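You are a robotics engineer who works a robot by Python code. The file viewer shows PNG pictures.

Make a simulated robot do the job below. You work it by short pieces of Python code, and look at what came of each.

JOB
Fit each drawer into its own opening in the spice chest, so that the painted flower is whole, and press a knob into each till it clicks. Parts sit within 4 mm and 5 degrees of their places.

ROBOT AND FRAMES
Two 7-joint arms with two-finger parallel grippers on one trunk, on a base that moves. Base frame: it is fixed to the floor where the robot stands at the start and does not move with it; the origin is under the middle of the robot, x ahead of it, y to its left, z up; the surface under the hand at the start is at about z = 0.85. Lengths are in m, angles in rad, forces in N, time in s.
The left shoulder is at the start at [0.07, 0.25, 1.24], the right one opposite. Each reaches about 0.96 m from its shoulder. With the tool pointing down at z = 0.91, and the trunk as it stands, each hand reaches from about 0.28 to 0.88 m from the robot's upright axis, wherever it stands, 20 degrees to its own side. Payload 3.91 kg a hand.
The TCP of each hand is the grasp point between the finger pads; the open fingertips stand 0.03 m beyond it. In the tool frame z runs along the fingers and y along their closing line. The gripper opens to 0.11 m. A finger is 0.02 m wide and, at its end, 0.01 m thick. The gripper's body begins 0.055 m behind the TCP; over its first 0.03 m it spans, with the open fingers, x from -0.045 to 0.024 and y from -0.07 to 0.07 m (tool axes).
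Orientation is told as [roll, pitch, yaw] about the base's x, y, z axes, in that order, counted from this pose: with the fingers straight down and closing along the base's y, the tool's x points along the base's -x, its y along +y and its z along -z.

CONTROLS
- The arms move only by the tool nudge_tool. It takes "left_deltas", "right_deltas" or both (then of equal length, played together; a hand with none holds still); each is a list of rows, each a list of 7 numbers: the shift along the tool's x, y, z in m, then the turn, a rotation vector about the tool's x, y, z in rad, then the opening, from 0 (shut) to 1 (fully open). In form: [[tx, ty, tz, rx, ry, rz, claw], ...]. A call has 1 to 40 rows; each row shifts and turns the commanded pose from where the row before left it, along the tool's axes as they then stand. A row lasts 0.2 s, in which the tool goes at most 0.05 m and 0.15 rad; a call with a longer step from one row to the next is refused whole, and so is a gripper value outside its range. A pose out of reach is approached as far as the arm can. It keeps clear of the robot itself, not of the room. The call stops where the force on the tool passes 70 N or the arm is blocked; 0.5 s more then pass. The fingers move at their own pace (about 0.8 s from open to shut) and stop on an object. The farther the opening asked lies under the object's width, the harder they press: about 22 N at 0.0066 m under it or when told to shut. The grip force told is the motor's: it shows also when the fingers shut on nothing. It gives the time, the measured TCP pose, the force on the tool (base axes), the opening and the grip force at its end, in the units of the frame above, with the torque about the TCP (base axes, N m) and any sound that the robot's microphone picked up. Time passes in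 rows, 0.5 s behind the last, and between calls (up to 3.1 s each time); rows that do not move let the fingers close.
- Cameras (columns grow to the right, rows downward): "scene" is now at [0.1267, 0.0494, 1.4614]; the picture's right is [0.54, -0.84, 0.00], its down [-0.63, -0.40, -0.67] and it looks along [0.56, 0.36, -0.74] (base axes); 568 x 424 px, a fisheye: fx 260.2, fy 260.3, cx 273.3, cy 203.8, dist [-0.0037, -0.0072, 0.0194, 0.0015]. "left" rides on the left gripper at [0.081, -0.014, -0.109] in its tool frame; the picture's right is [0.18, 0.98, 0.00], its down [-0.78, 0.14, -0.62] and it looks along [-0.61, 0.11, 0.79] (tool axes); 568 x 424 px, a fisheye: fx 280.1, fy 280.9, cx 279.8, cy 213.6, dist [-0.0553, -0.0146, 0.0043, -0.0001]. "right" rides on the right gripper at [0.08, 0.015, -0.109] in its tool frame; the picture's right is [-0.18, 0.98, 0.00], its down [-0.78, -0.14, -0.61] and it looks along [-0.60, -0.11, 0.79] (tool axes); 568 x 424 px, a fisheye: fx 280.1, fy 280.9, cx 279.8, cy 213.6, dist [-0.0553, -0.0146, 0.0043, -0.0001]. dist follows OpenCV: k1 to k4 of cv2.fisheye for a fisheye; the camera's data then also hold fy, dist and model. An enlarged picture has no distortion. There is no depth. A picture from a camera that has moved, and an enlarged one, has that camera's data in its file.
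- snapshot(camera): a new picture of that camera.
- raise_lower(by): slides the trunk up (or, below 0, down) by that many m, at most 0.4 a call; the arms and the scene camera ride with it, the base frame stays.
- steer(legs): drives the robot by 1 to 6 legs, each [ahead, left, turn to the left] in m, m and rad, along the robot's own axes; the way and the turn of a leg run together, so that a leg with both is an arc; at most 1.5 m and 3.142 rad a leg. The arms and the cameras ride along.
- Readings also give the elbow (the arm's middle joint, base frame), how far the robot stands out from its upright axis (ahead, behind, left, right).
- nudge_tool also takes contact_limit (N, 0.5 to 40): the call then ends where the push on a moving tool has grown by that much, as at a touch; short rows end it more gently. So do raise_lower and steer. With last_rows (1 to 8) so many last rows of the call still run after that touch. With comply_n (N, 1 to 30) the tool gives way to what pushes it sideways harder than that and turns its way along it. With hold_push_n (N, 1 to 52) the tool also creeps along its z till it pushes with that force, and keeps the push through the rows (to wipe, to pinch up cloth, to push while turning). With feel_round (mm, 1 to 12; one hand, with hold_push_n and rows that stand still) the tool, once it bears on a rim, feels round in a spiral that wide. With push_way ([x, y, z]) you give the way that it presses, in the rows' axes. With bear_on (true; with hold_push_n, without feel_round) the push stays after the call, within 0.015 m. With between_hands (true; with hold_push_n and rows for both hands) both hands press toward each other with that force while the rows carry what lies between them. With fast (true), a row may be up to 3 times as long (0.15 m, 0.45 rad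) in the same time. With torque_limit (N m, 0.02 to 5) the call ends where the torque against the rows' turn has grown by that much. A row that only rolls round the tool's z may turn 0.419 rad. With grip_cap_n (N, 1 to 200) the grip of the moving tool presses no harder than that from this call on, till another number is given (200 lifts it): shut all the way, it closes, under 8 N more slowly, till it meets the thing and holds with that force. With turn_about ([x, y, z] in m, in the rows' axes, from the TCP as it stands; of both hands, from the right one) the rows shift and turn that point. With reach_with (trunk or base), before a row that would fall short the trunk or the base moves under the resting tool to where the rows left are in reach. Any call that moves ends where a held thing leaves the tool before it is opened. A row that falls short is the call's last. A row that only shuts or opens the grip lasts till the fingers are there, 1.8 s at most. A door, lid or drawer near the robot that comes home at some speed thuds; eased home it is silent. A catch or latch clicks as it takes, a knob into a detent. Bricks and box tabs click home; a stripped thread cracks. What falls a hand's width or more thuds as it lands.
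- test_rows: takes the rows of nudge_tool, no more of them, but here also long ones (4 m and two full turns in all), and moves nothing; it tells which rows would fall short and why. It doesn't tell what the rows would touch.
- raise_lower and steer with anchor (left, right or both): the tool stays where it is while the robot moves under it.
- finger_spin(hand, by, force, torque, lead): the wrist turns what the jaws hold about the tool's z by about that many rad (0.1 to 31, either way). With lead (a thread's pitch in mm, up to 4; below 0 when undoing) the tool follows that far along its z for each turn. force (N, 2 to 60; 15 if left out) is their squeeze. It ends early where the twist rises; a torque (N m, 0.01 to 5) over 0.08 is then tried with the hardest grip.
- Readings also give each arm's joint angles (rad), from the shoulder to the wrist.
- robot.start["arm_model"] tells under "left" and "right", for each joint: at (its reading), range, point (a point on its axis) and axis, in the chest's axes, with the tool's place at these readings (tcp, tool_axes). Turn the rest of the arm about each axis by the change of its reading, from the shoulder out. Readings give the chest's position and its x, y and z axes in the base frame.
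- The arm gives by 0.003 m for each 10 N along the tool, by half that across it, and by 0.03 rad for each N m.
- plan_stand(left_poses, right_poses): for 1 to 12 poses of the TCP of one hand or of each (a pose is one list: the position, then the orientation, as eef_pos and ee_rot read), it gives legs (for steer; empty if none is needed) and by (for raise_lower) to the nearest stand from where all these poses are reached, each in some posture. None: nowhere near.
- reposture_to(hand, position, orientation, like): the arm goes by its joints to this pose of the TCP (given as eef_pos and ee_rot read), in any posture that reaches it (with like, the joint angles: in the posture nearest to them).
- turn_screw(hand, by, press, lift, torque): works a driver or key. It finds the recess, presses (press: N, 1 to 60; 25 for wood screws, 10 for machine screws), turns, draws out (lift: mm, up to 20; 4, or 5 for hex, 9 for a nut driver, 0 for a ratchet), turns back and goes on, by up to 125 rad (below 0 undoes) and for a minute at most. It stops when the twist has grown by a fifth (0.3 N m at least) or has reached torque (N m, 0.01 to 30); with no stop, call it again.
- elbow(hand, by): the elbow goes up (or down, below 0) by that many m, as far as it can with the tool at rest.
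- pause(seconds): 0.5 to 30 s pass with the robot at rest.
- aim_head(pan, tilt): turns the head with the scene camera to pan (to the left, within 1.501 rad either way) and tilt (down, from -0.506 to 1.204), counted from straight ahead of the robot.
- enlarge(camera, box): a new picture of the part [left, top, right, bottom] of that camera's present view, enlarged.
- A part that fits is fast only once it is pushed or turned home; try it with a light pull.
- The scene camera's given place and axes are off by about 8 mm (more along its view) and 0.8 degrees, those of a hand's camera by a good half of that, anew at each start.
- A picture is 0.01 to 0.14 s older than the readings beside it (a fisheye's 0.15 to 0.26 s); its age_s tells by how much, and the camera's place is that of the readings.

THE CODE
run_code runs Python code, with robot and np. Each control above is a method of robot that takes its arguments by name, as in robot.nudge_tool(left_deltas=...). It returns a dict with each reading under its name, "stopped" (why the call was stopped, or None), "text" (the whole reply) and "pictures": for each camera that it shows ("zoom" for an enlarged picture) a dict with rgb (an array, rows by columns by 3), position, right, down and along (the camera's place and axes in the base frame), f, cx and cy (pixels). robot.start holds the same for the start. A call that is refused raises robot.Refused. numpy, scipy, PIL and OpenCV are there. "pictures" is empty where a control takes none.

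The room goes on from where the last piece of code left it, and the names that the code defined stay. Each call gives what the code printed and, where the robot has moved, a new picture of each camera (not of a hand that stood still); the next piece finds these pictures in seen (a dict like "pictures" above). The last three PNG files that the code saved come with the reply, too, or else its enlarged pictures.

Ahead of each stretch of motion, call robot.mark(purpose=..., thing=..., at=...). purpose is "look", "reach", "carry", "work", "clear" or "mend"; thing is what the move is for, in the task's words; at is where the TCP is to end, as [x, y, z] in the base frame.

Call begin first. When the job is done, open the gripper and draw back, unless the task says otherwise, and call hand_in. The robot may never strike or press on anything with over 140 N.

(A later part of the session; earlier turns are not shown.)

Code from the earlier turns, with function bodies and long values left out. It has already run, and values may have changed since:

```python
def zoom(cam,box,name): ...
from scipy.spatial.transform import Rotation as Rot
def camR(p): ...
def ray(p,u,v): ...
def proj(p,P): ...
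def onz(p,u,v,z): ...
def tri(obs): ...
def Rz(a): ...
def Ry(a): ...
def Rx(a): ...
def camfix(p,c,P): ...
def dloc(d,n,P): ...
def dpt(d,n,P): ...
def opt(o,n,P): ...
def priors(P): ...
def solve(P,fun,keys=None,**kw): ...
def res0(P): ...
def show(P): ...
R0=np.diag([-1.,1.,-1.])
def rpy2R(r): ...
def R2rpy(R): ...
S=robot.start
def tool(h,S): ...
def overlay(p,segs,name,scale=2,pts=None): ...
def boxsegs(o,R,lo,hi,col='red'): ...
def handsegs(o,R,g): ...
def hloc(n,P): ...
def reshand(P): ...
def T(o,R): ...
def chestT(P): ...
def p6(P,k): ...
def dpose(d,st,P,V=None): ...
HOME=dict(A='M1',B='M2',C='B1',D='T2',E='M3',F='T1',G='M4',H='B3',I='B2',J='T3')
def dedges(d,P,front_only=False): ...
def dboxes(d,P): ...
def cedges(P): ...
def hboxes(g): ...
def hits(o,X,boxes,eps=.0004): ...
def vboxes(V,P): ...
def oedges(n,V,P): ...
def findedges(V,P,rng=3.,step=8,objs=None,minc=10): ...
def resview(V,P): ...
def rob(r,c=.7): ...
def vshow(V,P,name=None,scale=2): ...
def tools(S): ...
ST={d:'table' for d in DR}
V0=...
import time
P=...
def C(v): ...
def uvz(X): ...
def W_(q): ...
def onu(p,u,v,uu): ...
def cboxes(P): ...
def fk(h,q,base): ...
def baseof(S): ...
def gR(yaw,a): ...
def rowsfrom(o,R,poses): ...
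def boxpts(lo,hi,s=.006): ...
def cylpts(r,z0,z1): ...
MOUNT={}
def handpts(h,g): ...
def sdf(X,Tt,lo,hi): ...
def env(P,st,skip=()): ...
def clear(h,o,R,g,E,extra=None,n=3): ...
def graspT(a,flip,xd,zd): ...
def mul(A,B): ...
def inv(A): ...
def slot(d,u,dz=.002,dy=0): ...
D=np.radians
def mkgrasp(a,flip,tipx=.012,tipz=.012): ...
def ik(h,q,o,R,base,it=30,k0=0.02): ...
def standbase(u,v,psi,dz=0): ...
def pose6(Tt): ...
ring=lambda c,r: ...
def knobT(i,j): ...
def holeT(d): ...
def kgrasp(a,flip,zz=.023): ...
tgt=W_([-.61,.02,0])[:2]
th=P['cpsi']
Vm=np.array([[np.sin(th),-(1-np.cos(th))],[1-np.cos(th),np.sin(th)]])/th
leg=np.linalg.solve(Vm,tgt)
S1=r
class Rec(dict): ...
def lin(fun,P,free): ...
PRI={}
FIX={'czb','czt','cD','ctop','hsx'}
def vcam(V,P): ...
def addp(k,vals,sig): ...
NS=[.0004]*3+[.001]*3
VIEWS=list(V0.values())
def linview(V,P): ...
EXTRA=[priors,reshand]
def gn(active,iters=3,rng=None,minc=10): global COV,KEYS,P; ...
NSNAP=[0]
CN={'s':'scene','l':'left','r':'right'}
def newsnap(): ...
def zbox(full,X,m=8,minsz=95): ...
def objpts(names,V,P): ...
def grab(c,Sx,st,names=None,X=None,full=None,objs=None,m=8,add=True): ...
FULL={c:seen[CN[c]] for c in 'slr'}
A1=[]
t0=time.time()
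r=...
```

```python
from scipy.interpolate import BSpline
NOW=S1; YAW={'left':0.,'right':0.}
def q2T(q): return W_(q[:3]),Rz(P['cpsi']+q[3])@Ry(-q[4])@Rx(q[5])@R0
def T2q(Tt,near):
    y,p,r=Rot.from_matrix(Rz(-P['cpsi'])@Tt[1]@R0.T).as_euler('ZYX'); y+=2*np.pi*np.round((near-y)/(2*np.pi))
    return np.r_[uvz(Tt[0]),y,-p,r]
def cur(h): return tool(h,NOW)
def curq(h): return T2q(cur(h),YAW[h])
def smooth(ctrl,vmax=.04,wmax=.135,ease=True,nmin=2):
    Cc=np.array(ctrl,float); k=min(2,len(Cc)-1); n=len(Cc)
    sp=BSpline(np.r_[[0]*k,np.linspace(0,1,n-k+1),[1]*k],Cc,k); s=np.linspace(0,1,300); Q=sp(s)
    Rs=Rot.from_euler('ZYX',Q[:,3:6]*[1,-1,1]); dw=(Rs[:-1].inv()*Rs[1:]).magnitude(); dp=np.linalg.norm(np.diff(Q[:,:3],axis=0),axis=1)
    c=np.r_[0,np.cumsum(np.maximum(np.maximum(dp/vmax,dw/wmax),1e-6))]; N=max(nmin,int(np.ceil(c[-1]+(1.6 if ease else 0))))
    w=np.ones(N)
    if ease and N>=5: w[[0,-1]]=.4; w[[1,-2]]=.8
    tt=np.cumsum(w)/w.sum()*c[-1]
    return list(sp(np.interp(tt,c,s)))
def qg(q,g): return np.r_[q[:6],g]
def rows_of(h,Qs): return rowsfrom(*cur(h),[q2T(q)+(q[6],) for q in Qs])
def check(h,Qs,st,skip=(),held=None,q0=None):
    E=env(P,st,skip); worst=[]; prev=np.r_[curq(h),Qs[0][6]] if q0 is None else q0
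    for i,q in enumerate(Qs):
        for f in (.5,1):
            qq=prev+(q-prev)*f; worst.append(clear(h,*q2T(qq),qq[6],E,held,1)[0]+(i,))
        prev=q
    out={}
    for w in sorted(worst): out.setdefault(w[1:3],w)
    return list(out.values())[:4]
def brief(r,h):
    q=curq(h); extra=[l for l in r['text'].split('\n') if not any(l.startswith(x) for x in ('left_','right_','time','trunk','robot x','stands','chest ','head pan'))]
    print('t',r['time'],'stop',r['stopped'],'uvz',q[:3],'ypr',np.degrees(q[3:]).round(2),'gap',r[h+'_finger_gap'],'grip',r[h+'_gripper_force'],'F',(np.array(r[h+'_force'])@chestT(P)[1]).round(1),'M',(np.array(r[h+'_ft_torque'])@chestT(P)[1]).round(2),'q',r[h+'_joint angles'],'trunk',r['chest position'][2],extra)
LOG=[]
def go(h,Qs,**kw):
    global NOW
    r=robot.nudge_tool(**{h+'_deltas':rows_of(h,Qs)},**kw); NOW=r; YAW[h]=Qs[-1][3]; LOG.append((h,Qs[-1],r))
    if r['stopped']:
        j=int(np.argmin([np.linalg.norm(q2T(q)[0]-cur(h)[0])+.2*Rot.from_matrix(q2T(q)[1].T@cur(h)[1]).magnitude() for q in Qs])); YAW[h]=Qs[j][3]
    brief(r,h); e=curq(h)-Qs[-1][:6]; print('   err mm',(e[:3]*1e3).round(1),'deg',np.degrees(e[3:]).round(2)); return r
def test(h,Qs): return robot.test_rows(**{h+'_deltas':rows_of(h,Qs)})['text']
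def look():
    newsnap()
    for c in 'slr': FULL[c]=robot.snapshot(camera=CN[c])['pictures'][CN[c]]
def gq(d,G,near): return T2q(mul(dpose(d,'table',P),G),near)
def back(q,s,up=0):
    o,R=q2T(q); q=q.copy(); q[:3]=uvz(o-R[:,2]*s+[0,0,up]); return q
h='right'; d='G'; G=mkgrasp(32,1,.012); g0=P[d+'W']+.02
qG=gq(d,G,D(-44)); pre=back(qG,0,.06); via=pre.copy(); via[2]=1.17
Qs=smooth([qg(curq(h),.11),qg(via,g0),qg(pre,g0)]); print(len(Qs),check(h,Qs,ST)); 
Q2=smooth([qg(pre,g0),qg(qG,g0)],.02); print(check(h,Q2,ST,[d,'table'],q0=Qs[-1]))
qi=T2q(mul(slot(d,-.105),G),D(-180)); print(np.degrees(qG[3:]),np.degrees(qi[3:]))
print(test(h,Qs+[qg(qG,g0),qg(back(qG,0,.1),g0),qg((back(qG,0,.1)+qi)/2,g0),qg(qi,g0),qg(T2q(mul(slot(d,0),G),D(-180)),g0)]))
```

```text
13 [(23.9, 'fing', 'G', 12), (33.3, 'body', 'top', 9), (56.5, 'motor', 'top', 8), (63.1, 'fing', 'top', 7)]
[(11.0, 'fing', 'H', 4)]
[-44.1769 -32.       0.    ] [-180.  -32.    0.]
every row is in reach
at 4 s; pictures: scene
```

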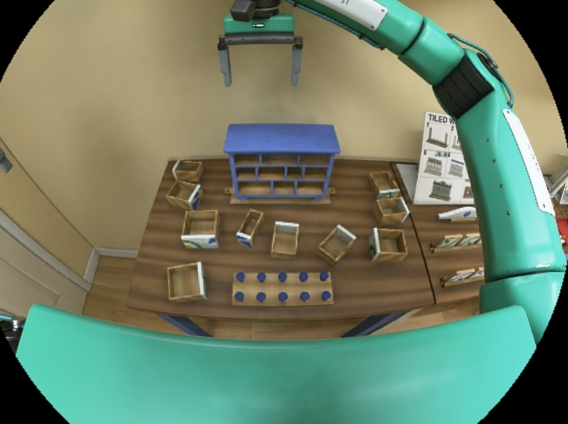

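```python
NAME=dict(A='drawer for the middle row, far left',B='drawer for the middle row, second from left',C='drawer for the bottom left opening',D='drawer for the top middle opening',E='drawer for the middle row, third from left',F='drawer for the top left opening',G='drawer for the middle row, far right',H='drawer for the bottom right opening',I='drawer for the bottom middle opening',J='drawer for the top right opening')
def mark(p,thing,q): robot.mark(purpose=p,thing=thing,at=[round(float(x),4) for x in W_(q[:3])])
mark('reach',NAME[d],qG)
r=go(h,Qs)
look(); A2=[grab('r',NOW,ST,['G']),grab('r',NOW,ST,['H'])]
vshow(A2[0],P,'a.png')
print(gn(A2,3,[8,4,2.5])); show(P); print(p6(P,'n%dr_'%NSNAP[0])*1e3)
o,R=cur(h); p=FULL['r']; print(R.T@(p['position']-o),Rot.from_matrix(MOUNT[h][1].T@R.T@camR(p)).as_rotvec())
```

```text
t 7.3 stop None uvz [-0.1217 -0.1742  0.945 ] ypr [-44.17 -31.74  -0.23] gap 0.0796 grip 0.1 F [-0.4 -0.4 -0.1] M [-0.01  0.01 -0.02] q [1.405, 0.871, -1.696, 1.817, -1.171, 1.304, -1.55] trunk 1.2395 ["right joints allow a turn about the tool's z of: [4.887, -1.396]"]
   err mm [ 2.   1.1 -0.5] deg [ 0.    0.26 -0.23]
[('r:G', 64, 0.8), ('r:H', 23, 0.52)]
{'zt': 0.8476, 't': 0.0089, 'L': 0.0896, 'dw': 0.0001, 'dh': 0.0025, 'cx': 0.6121, 'cy': 0.3481, 'cpsi': 0.4052}
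s [-0.0018  0.0016 -0.0048 -0.0068 -0.0086 -0.0053]
l [ 0.0071 -0.0049 -0.0049 -0.0073  0.0027  0.0014]
r [ 0.0018  0.0023  0.0044  0.0005 -0.0036  0.0049]
A W 50.4 H 44.8 xy 0.5923 0.7197 uv [0.1283 0.3494] ang -99.2
B W 68.3 H 44.8 xy 0.5162 0.5794 uv [0.003  0.2504] ang 73.1
C W 90.4 H 54.0 xy 0.3867 0.4848 uv [-0.1533  0.2145] ang 2.7
D W 86.4 H 36.2 xy 0.3039 0.4254 uv [-0.2528  0.1926] ang 103.1
E W 38.4 H 45.0 xy 0.4426 0.3821 uv [-0.1424  0.098 ] ang -20.7
F W 62.4 H 36.0 xy 0.5326 0.2974 uv [-0.0931 -0.0153] ang 172.2
G W 58.5 H 45.0 xy 0.5639 0.1396 uv [-0.1265 -0.1726] ang 135.8
H W 74.4 H 53.8 xy 0.5585 0.0617 uv [-0.1621 -0.242 ] ang -95.7
I W 58.3 H 53.8 xy 0.7161 -0.0120 uv [-0.0463 -0.3719] ang 96.5
J W 74.4 H 35.8 xy 0.7637 0.0375 uv [ 0.0169 -0.3451] ang 8.6
T1 W 64.3 H 38.4 yc 0.0879 zb 1.0035
T2 W 88.1 H 38.4 yc 0.0059 zb 1.0035
T3 W 76.1 H 38.4 yc -0.0821 zb 1.0035
M1 W 52.2 H 47.7 yc 0.0939 zb 0.9503
M2 W 70.1 H 47.7 yc 0.0269 zb 0.9503
M3 W 40.1 H 47.7 yc -0.0341 zb 0.9503
M4 W 60.1 H 47.7 yc -0.0900 zb 0.9503
B1 W 92.2 H 56.7 yc 0.0739 zb 0.8882
B2 W 60.1 H 56.7 yc -0.0081 zb 0.8882
B3 W 76.1 H 56.7 yc -0.0820 zb 0.8882
[-0.1757  0.2579 -0.5206 -0.0789 -0.0672 -0.6781]
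[ 0.0816  0.0153 -0.11  ] [ 0.0009 -0.0002  0.001 ]
at 7 s; pictures: scene, right, a.png
```

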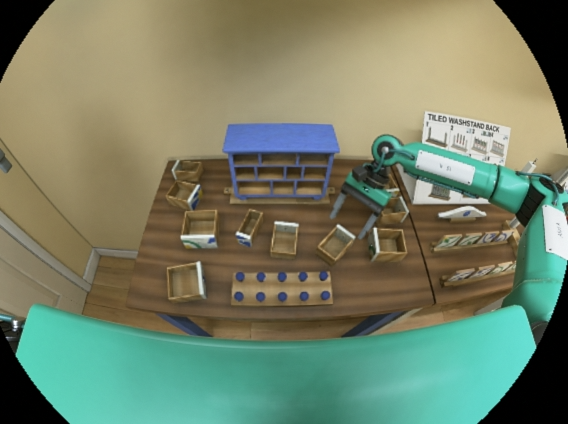

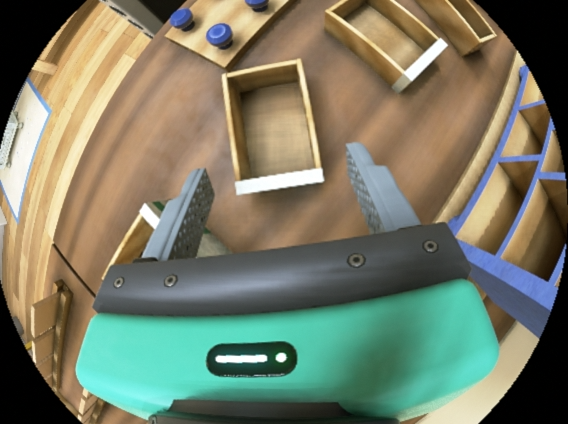

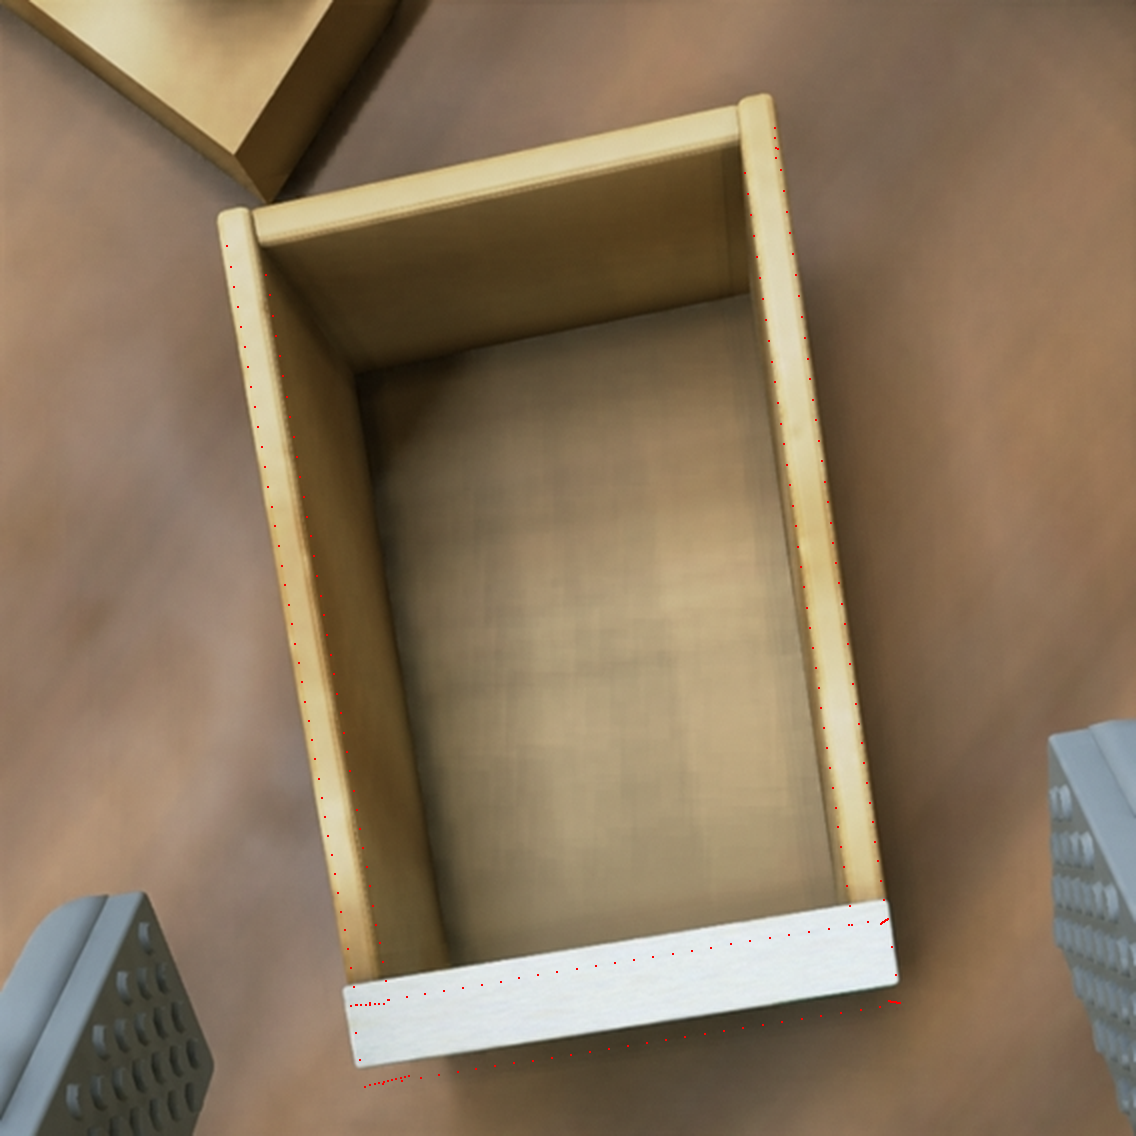

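```python
print(r['pictures'].keys()); print(r['text'])
o,R=cur(h)
for nm,p in [('full',FULL['r']),('zoom',A2[0]['pic']),('seen',seen['right'])]+[('r',p) for k,p in r['pictures'].items() if k=='right']:
    print(nm,p['position'],R.T@(p['position']-o),p['along'],p['age_s'])
t=fk(h,r['right_joint angles'],baseof(r)); print(t[0],o,R.T@(t[0]-o))
for Sx in (S,S1):
    t=fk(h,Sx['right_joint angles'],baseof(Sx)); oo,RR=tool(h,Sx); print(RR.T@(t[0]-oo))
vshow(A2[0],P,'a.png',1)
```

```text
dict_keys([])
time: 7.3
left_eef_pos: [0.1705, 0.796, 1.282]
left_ee_rot: [-0.001, 0.002, 0.393]
left_force: [-0.6, 0.9, 0.4]
left_ft_torque: [-0.02, 0.0, 0.01]
left_finger_gap: 0.11
left_gripper_force: 0.1
left_joint angles: [0.506, 1.972, -0.183, 1.847, 2.014, -1.796, 0.188]
left_elbow: [-0.1801, 0.7028, 1.38]
right_eef_pos: [0.5685, 0.1401, 0.945]
right_ee_rot: [-0.004, 0.554, -0.366]
right_force: [-0.2, -0.5, -0.1]
right_ft_torque: [-0.01, 0.01, -0.02]
right_finger_gap: 0.0796
right_gripper_force: 0.1
right_joint angles: [1.405, 0.871, -1.696, 1.817, -1.171, 1.304, -1.55]
right_elbow: [0.5672, -0.2458, 1.1907]
right joints allow a turn about the tool's z of: [4.887, -1.396]
trunk travel left (down, up): [-0.675, 0.265]
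robot x, y, heading: [0.0496, 0.1233, 0.394]
stands out: [0.627, 0.29, 0.696, 0.618]
chest position: [0.0478, 0.127, 1.2395]
chest axes: [[0.9234, 0.3838, -0.0027], [-0.3838, 0.9234, -0.0008], [0.0022, 0.0018, 1.0]]
head pan, tilt: [0.0, 0.901]
full [0.5633 0.1589 1.0814] [ 0.0816  0.0153 -0.11  ] [ 0.053  -0.1413 -0.9886] 0.232
zoom [0.5633 0.1589 1.0814] [ 0.0816  0.0153 -0.11  ] [ 0.053  -0.1413 -0.9886] 0.232
seen [0.5633 0.1589 1.0814] [ 0.0816  0.0153 -0.11  ] [ 0.053  -0.1413 -0.9886] 0.232
[0.566  0.1365 0.9477] [0.5685 0.1401 0.945 ] [ 0.0023 -0.0042 -0.0018]
[ 0.0034 -0.0014 -0.0025]
[ 0.0031 -0.001  -0.0008]
at 7 s; pictures: a.png
```

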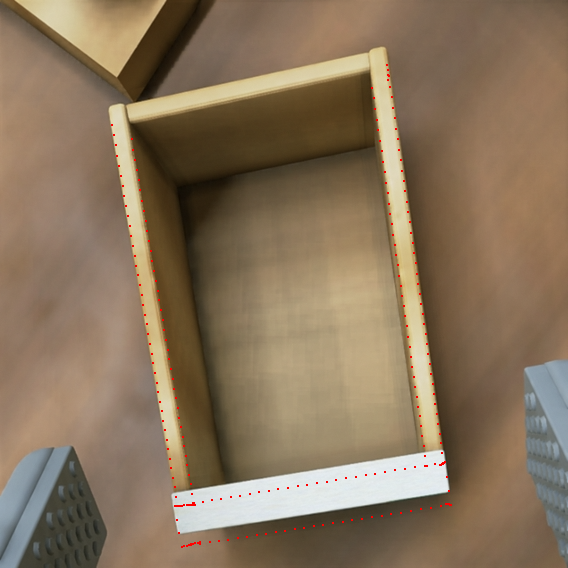

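```python
def linview(V,P,c=.7):
    free=set(P)-FIX; ks,J,r=lin(lambda Q:resview(V,Q),P,free)
    w=1/(1+(r/c)**2)/V.get('sig',1.)**2
    V['lin']=(ks,J.T@(J*w[:,None]),J.T@(w*r),np.array([P[k] for k in ks])); V['med']=float(np.median(np.abs(r))) if len(r) else 0; V['N']=len(r)
def gn(active,rngs=(None,),minc=10):
    global COV,KEYS
    for rg in rngs:
        for V in active:
            if rg is not None: findedges(V,P,rg,minc=minc)
            linview(V,P,.7 if rg is None else max(.7,rg/2-.8))
        KEYS=[k for k in P if k not in FIX]; ix={k:i for i,k in enumerate(KEYS)}; n=len(KEYS); H=np.eye(n)*1.; g=np.zeros(n); x=np.array([P[k] for k in KEYS])
        for V in VIEWS:
            if 'lin' not in V or not len(V['lin'][0]): continue
            ks,Hv,gv,x0=V['lin']; ii=np.array([ix[k] for k in ks]); H[np.ix_(ii,ii)]+=Hv; g[ii]+=gv+Hv@(x[ii]-x0)
        for f in EXTRA:
            ks,J,r=lin(f,P,set(KEYS)); ii=np.array([ix[k] for k in ks]); H[np.ix_(ii,ii)]+=J.T@J; g[ii]+=J.T@r
        for k,(m,s) in PRI.items():
            if k in ix: H[ix[k],ix[k]]+=1/s**2; g[ix[k]]+=(P[k]-m)/s**2
        dx=-np.linalg.solve(H,g)
        for k,dd in zip(KEYS,dx): P[k]+=float(dd)
    COV=H
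    return [(V.get('name',''),V['N'],round(V['med'],2)) for V in active]
NS=[.001]*3+[.002]*3
for k in PRI:
    if k[0]=='n': PRI[k]=(0.,NS[int(k[-1])])
A2+=[grab('r',NOW,ST,['F']),grab('r',NOW,ST,['E'])]
Vf=dict(cam='r',tools=tools(NOW),st=dict(ST),pk='n%dr_'%NSNAP[0],name='rfull',pic=FULL['r'],sig=.5); VIEWS.append(Vf); A2.append(Vf)
print(gn(A2,[14,10,6,4,3,2.5])); 
for c in 'slr': print(c,p6(P,c)*1e3)
for n in range(NSNAP[0]+1):
    for c in 'slr': print(n,c,(p6(P,'n%d%s_'%(n,c))*1e3).round(2))
print(P['zt'],cur(h)[1].T@p6(P,'n2r_')[:3])
vshow(A2[0],P,'a.png');vshow(Vf,P,'b.png')
```

```text
[('r:G', 116, 0.47), ('r:H', 42, 0.38), ('r:F', 209, 0.54), ('r:E', 346, 0.34), ('rfull', 268, 0.26)]
s [-2.1999  0.8733 -5.6827 -6.9086 -8.1695 -4.5149]
l [ 7.1165 -4.3452 -5.9935 -6.7373  3.2009  1.7806]
r [ 1.7547  2.926   3.3049  0.9834 -3.5164  4.2538]
0 s [ 0.43  0.1  -0.01 -0.21  0.02  0.44]
0 l [ 0.04 -0.63 -0.28 -0.2  -1.36  0.47]
0 r [-0.5   0.54  0.33 -0.49 -0.7  -1.24]
1 s [-0.32  0.54  0.09 -0.67  0.16  1.39]
1 l [-0.21 -0.46  1.21 -0.49 -0.56 -1.11]
1 r [-0.35 -0.09  0.3   0.98  0.66 -0.75]
2 s [0. 0. 0. 0. 0. 0.]
2 l [0. 0. 0. 0. 0. 0.]
2 r [ 0.91  0.   -1.63  0.03  0.38 -0.31]
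0.8499730065260671 [-0.0016  0.0003  0.0009]
at 7 s; pictures: a.png, b.png
```

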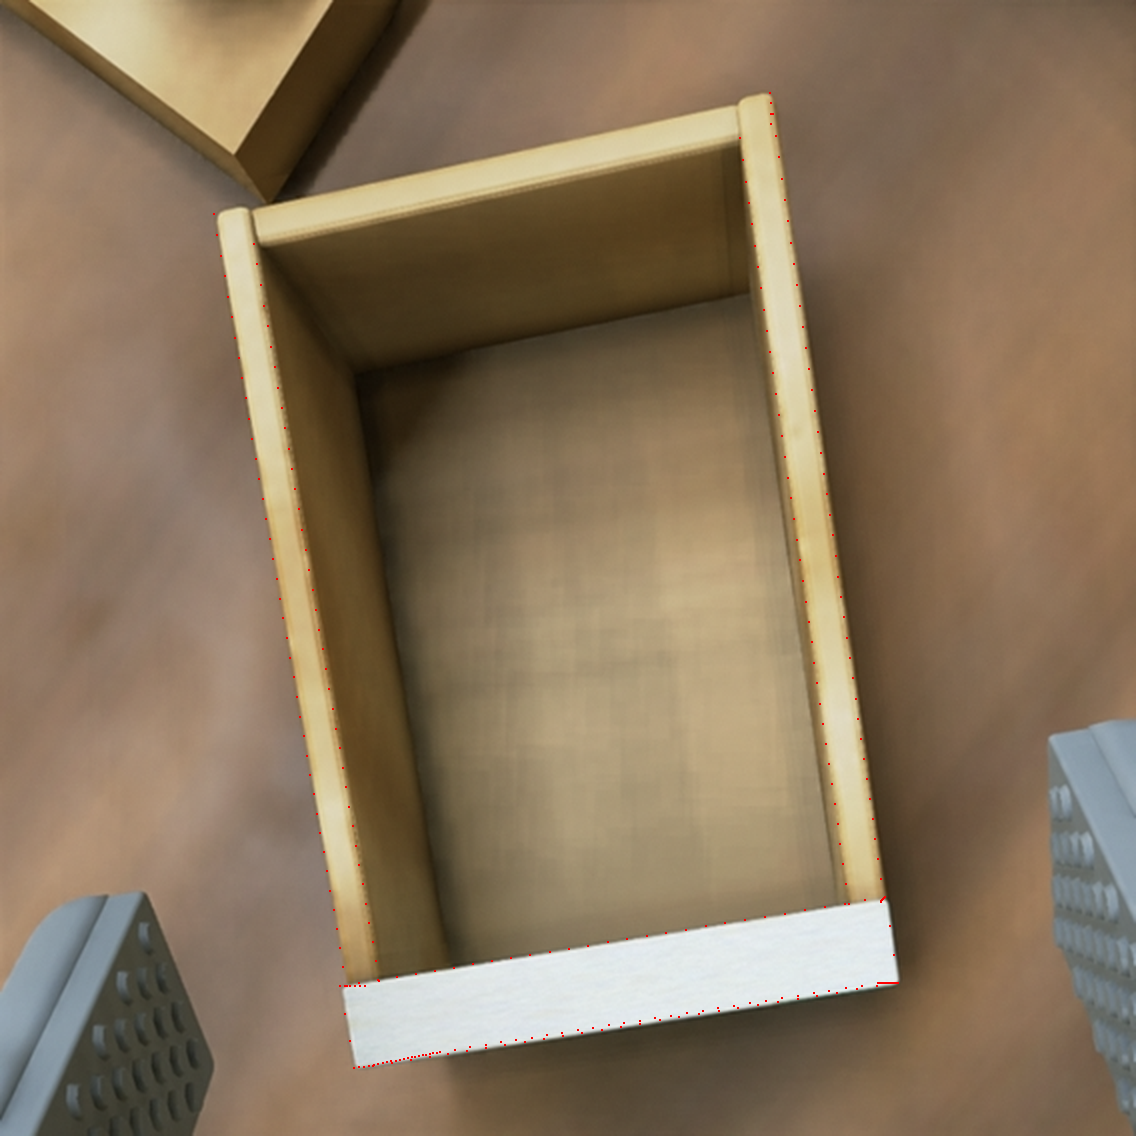

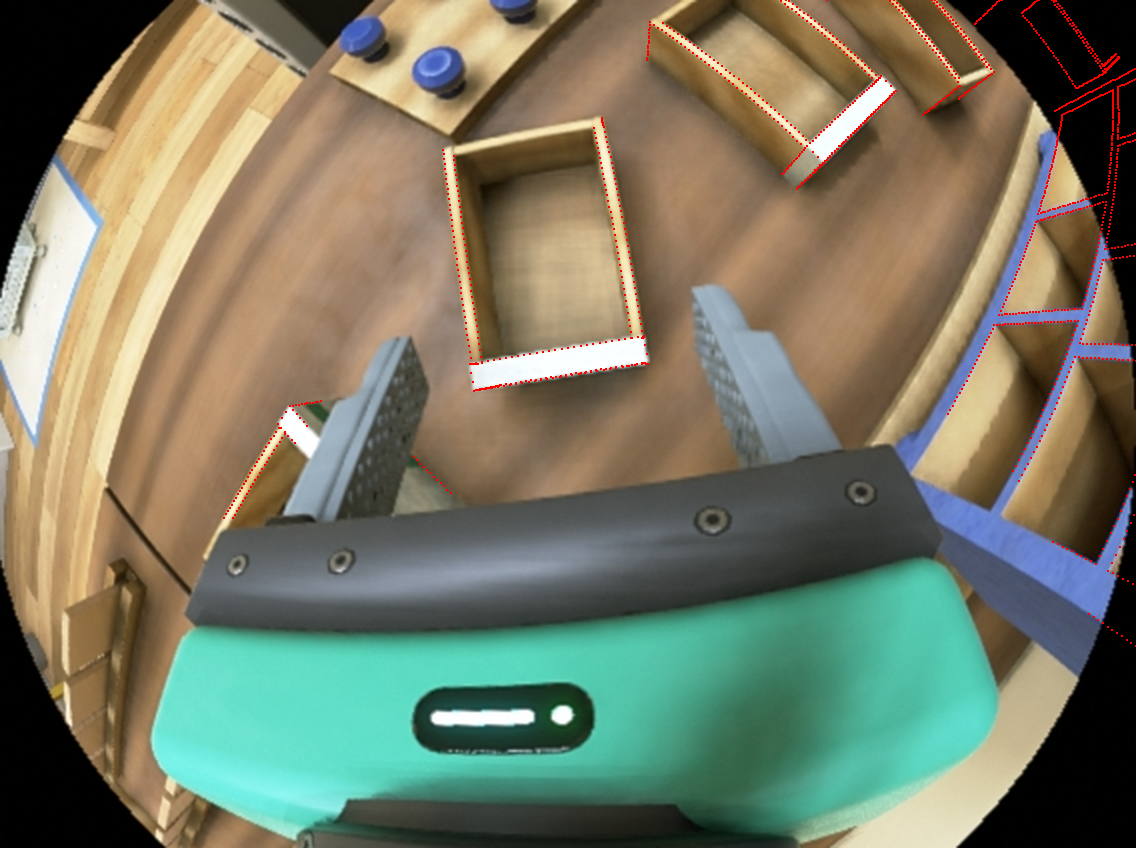

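```python
P.update(kx=0.0002,kz=0.0005); PRI['kx']=(0.0002,.001); PRI['kz']=(.0005,.001)
_de=dedges
def dedges(d,P,front_only=False):
    E=_de(d,P,front_only)
    if front_only: return E
    w=P[d+'W']/2-P['dw']-P['wt']; hh=P[d+'H']-P['dh']-P['kz']; x=P['L']-P['kx']
    return np.concatenate([E,[[[x,-w,hh],[x,w,hh]],[[x-P['wt'],-w,hh],[x-P['wt'],w,hh]]]])
def dboxes(d,P):
    W,H,t,L,wt=P[d+'W']/2,P[d+'H'],P['t'],P['L'],P['wt']; w=W-P['dw']; h=H-P['dh']
    return [([0,-W,0],[t,W,H]),([t,w-wt,0],[L,w,h]),([t,-w,0],[L,-w+wt,h]),([L-wt-P['kx'],-w,0],[L-P['kx'],w,h-P['kz']]),([t,-w,0],[L,w,.003])]
HC={}
def acttool(h,n,P):
    o,R=HC[n][h]; e=p6(P,'n%d%s_'%(n,h[0])); return mul((o+e[:3],Rot.from_rotvec(e[3:]).as_matrix()@R),inv(MOUNT[h]))
_dp=dpose
def dpose(d,st,P,V=None):
    if st!='table' and st[0]=='hand':
        o,R=acttool(st[1],V['n'],P); e=p6(P,st[2]); G=GR[st[2]]
        return mul(mul((o,R),inv(G)),(e[:3],Rot.from_rotvec(e[3:]).as_matrix()))
    return _dp(d,st,P,V)
GR={}; ACT={}; DISC=[]
def regsnap():
    n=NSNAP[0]; HC[n]={h:(np.array(FULL[h[0]]['position']),camR(FULL[h[0]])) for h in ('left','right')}
    for h in ('left','right'):
        o,R=mul(tool(h,NOW),MOUNT[h]); dd=np.r_[o-HC[n][h][0],Rot.from_matrix(R@HC[n][h][1].T).as_rotvec()]; DISC.append((n,h,dd))
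        for i in range(6): PRI['n%d%s_%d'%(n,h[0],i)]=(dd[i]/2,NS[i]*.8)
def look():
    newsnap()
    for c in 'slr': FULL[c]=robot.snapshot(camera=CN[c])['pictures'][CN[c]]
    regsnap()
regsnap()
def fmask(c):
    f=FULL[c]; return lambda u:np.hypot(u[:,0]-f['cx'],u[:,1]-f['cy'])<268
def mkV(c,st,name,objs=None): return dict(cam=c,tools=tools(NOW),st=dict(st),pk='n%d%s_'%(NSNAP[0],c),n=NSNAP[0],name=name,objs=objs)
def grab(c,st,names=None,X=None,objs=None,m=8,add=True,minsz=95):
    V=mkV(c,st,c+':'+(''.join(names) if names else 'X'),objs)
    if X is None: X=objpts(names,V,P)
    V['pic']=robot.enlarge(camera=CN[c],box=zbox(camfix(FULL[c],c,P),X,m,minsz))['pictures']['zoom']
    V['sig']=max(1,V['pic']['f']/280/3*(.25/max(.12,np.linalg.norm(X.mean(0)-V['pic']['position']))))
    if add: VIEWS.append(V)
    return V
def grabfull(c,st,objs=None):
    V=mkV(c,st,c+':full',objs); V.update(pic=FULL[c],mask=fmask(c),sig=.6); VIEWS.append(V); return V
def cur(h): return ACT[h][1] if h in ACT and ACT[h][0] is NOW else tool(h,NOW)
def adopt(h):
    ACT[h]=(NOW,acttool(h,NSNAP[0],P)); a=T2q(ACT[h][1],YAW[h]); b=T2q(tool(h,NOW),YAW[h]); c=T2q(mul(HC[NSNAP[0]][h],inv(MOUNT[h])),YAW[h])
    print('actual-reading',((a-b)*1e3).round(1),' actual-cam',((a-c)*1e3).round(1))
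Vf['mask']=fmask('r')
print(gn(A2,[3,2.5,2.5]),P['kx'],P['kz'],P['t'],P['L'],P['dw'],P['wt']); adopt(h)
qG=gq(d,G,YAW[h]); gc=P[d+'W']-.007
Qs=smooth([qg(curq(h),g0),qg(back(qG,0,.03),g0),qg(qG,g0)],.02); print(check(h,Qs,ST,['table']))
Qs+=[qg(qG,g0),qg(qG,gc),qg(qG,gc)]
r=go(h,Qs)
```

```text
[('r:G', 144, 0.55), ('r:H', 42, 0.4), ('r:F', 237, 0.47), ('r:E', 365, 0.29), ('rfull', 244, 0.28)] -9.20997920248633e-05 0.0006004473206663968 0.00891353151841728 0.08944854480558945 7.077711707372814e-05 0.0036248491247804454
actual-reading [ 0.2  0.7 -0.1 -1.2 -1.  -0. ]  actual-cam [ 0.9 -0.6 -1.8 -0.1 -0.3 -0.1]
[(9.0, 'fing', 'G', 1)]
t 9.7 stop None uvz [-0.127  -0.1775  0.8879] ypr [-44.22 -32.14  -0.11] gap 0.0582 grip 21.5 F [-0.2  0.2  0.3] M [-0.01 -0.03  0.04] q [1.307, 0.852, -1.719, 1.766, -1.229, 1.236, -1.607] trunk 1.2395 ["right joints allow a turn about the tool's z of: [4.887, -1.396]"]
   err mm [-3.5 -2.5  0.8] deg [-0.08 -0.14 -0.11]
at 10 s; pictures: scene, right
```

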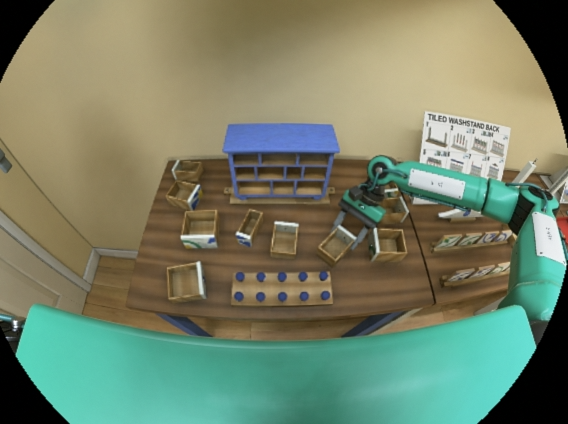

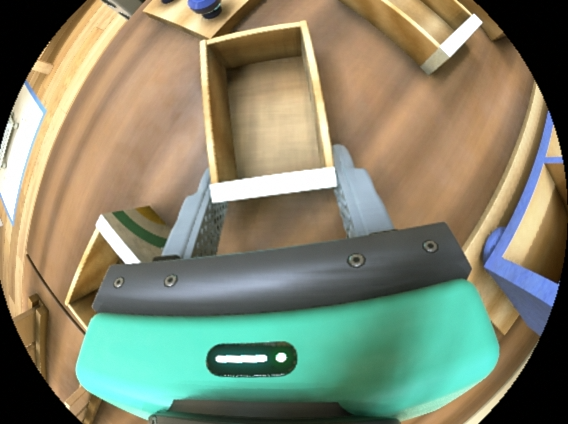

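```python
def hold(d,h,G,e0=(0,0,0)):
    k='g%s%d_'%(d,len(GR)); GR[k]=G; addp(k,[e0[0],0,e0[2],0,0,0],[.003,.0015,.003,.02,.03,.02]); ST[d]=('hand',h,k); return k
def inhand(d):
    k=ST[d][2]; e=p6(P,k); return mul(inv(GR[k]),(e[:3],Rot.from_rotvec(e[3:]).as_matrix()))
def heldpts(d):
    o,R=inhand(d); return o+boxpts([0,-P[d+'W']/2,0],[P['L'],P[d+'W']/2,P[d+'H']],.005)@R.T
k=hold(d,h,G); look()
A3=[grab('r',ST,['G'],m=12),grabfull('r',ST),grab('s',ST,['G'])]
print(gn(A3,[12,8,5,3,2.5,2.5])); adopt(h); print(p6(P,k)*1e3, T2q(cur(h),YAW[h])[:3]-qG[:3])
print(uvz(dpose(d,ST[d],P,A3[0])[0]))
vshow(A3[0],P,'a.png');vshow(A3[2],P,'b.png')
def slotq(d,u,dz=.002,dy=0,near=None): return T2q(mul(slot(d,u,dz,dy),inv(inhand(d))),near)
q0=curq(h); qi=slotq(d,-P['L']-.010,near=D(-180)); q1=qi.copy(); q1[0]-=.025
up=back(q0,0,.085); mid=(up+q1)/2; mid[0]=-.15; mid[2]=1.0
Qs=smooth([qg(x,gc) for x in (q0,up,mid,q1+[-.01,0,0,0,0,0],qi)]); print(len(Qs),check(h,Qs,ST,['table'],heldpts(d))); print(np.array(Qs)[:,:5])
```

```text
[('r:G', 128, 0.55), ('r:full', 177, 0.18), ('s:G', 257, 0.11)]
actual-reading [ 0.6  0.8 -0.1  1.4 -0.7  2.1]  actual-cam [-0.4 -0.7 -0.3  0.2  0.8  0.6]
[ -0.8845   0.2512  -0.3333  -2.6705   5.1235 -20.6474] [-0.0028 -0.0017  0.0007]
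[-0.1287 -0.1747  0.85  ]
20 [(10.0, 'held', 'chest', 19), (19.4, 'held', 'board', 0), (28.0, 'held', 'k00', 1), (55.1, 'body', 'top', 3)]
[[-0.1264 -0.1765  0.9037 -0.7761 -0.5617]
 [-0.1275 -0.1744  0.9354 -0.8324 -0.5618]
 [-0.1302 -0.1695  0.9621 -0.9663 -0.5619]
 [-0.1329 -0.1646  0.9751 -1.1007 -0.562 ]
 [-0.1357 -0.1596  0.9825 -1.235  -0.5621]
 [-0.1384 -0.1547  0.9867 -1.3694 -0.5622]
 [-0.1408 -0.1498  0.9895 -1.5038 -0.5623]
 [-0.1428 -0.1448  0.9919 -1.6381 -0.5624]
 [-0.1443 -0.1399  0.9938 -1.7725 -0.5626]
 [-0.1453 -0.135   0.9953 -1.9069 -0.5627]
 [-0.1458 -0.13    0.9963 -2.0412 -0.5628]
 [-0.1459 -0.1251  0.9968 -2.1756 -0.5629]
 [-0.1455 -0.1201  0.9969 -2.31   -0.563 ]
 [-0.1447 -0.1152  0.9966 -2.4444 -0.5631]
 [-0.1433 -0.1103  0.9958 -2.5787 -0.5632]
 [-0.141  -0.1053  0.9949 -2.7131 -0.5633]
 [-0.137  -0.1004  0.994  -2.8475 -0.5634]
 [-0.13   -0.0955  0.9931 -2.9818 -0.5635]
 [-0.1177 -0.0915  0.9924 -3.0893 -0.5636]
 [-0.1026 -0.0903  0.9922 -3.1226 -0.5637]]
at 10 s; pictures: a.png, b.png
```

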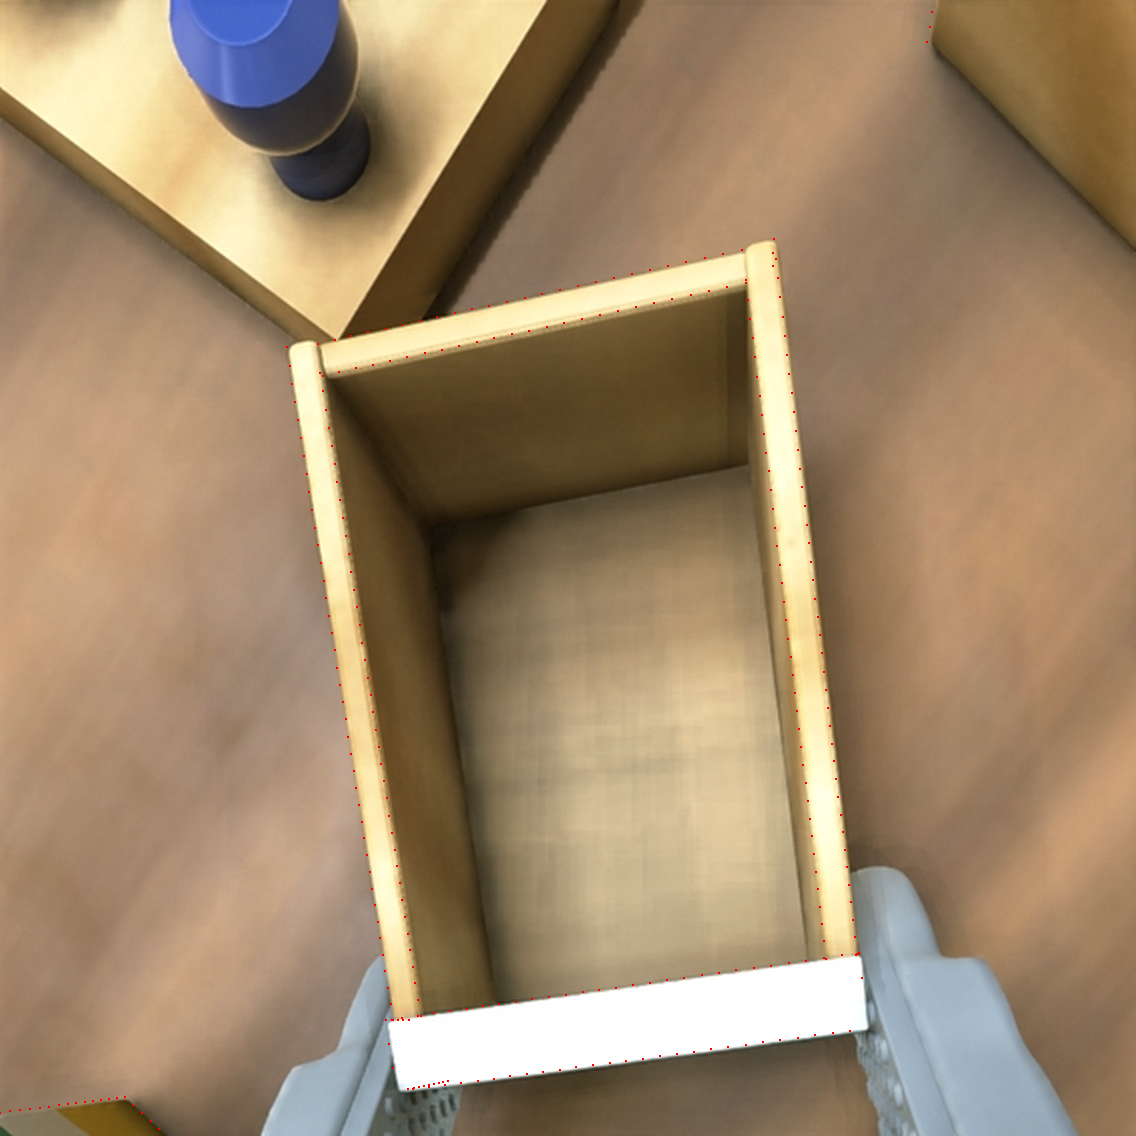

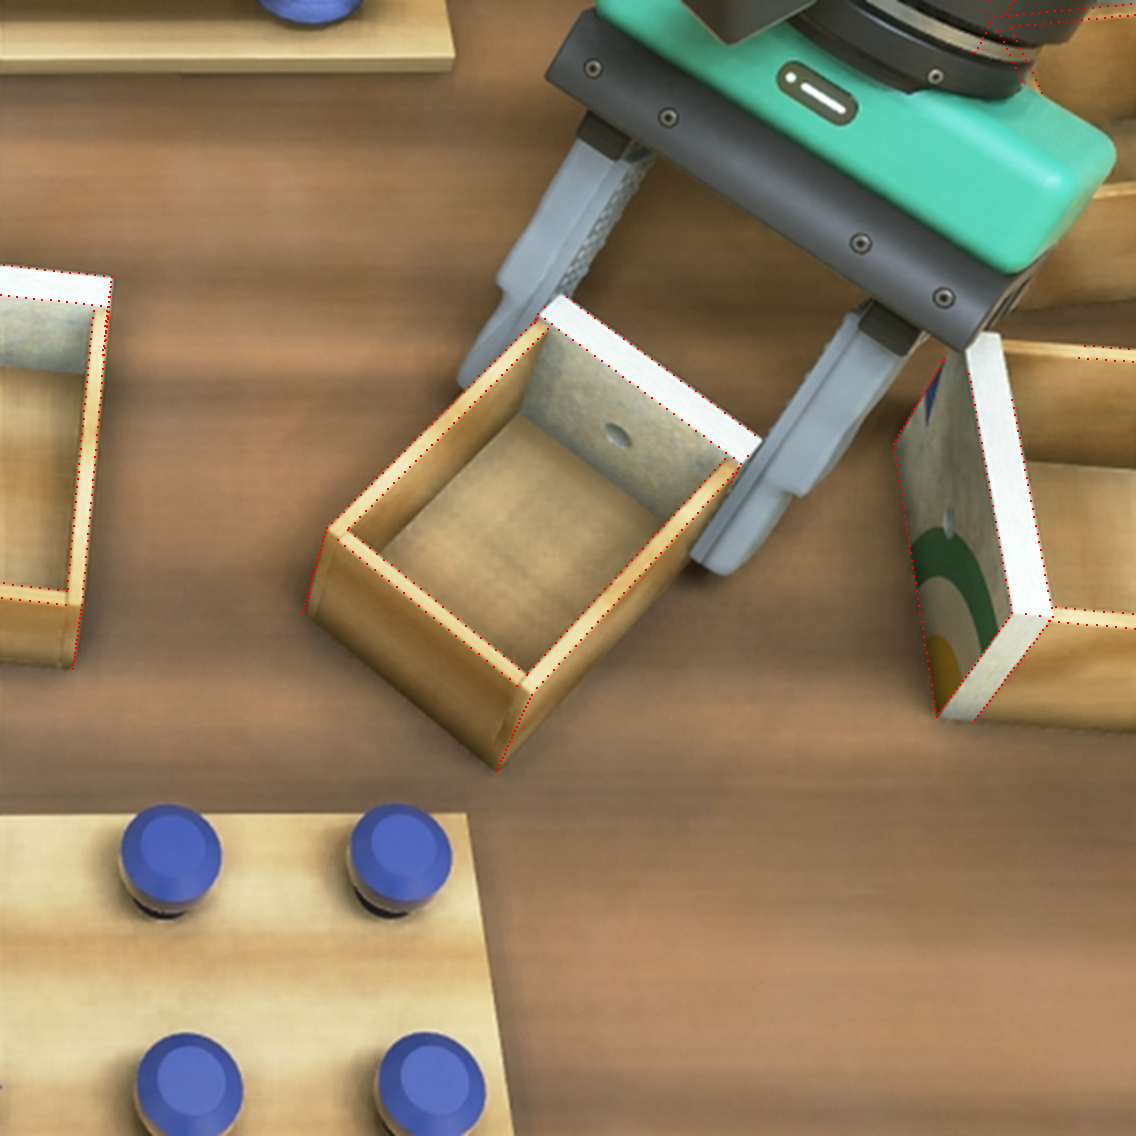

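```python
mark('carry',NAME[d],slotq(d,-.03,near=D(-180)))
r=go(h,Qs)
def opX(d,m=.012):
    k=HOME[d]; return W_([[0,y,z] for y in (P[k+'l']+m,P[k+'r']-m) for z in (P['z'+k[0]+'B']-m,P['z'+k[0]+'T']+m)])
def relslot(d,V):
    o,R=mul(inv(slot(d,0,0)),dpose(d,ST[d],P,V)); b=o+R@[P['L'],0,0]
    print('front',(o*1e3).round(1),'back',(b*1e3).round(1),'rpy',Rot.from_matrix(R).as_euler('xyz',degrees=True).round(2))
k=hold(d,h,inv(inhand(d))); look()
A4=[grab('r',ST,[d],m=12),grab('r',ST,X=opX(d)),grabfull('r',ST),grab('s',ST,[d])]
print(gn(A4,[12,8,5,3,2.5,2.5])); adopt(h); print(p6(P,k)*1e3); relslot(d,A4[0])
vshow(A4[1],P,'a.png');vshow(A4[3],P,'b.png')
```

```text
t 14.2 stop None uvz [-0.102  -0.0915  0.9933] ypr [-178.99  -32.37   -0.4 ] gap 0.0582 grip 21.8 F [ 0.2  0.7 -0.6] M [-0.03 -0.01  0.03] q [1.368, 0.661, -1.618, 2.248, -2.37, 1.531, 1.583] trunk 1.2379 ["right joints allow a turn about the tool's z of: [2.094, -5.236]"]
   err mm [ 0.6 -1.2  1.1] deg [-0.07 -0.08 -0.22]
[('r:G', 245, 0.35), ('r:X', 273, 0.27), ('r:full', 541, 0.4), ('s:G', 287, 0.16)]
actual-reading [-0.9 -0.1 -0.1  0.5  4.8  2. ]  actual-cam [-1.7  0.5 -0.1 -0.5  2.8  1.4]
[-1.0418 -0.0304  0.4829  2.1803  9.0589  0.0064]
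front [-101.6   -0.9    2.9] back [-12.1  -1.    1.8] rpy [ 0.21  0.72 -0.  ]
at 14 s; pictures: scene, right, a.png, b.png
```

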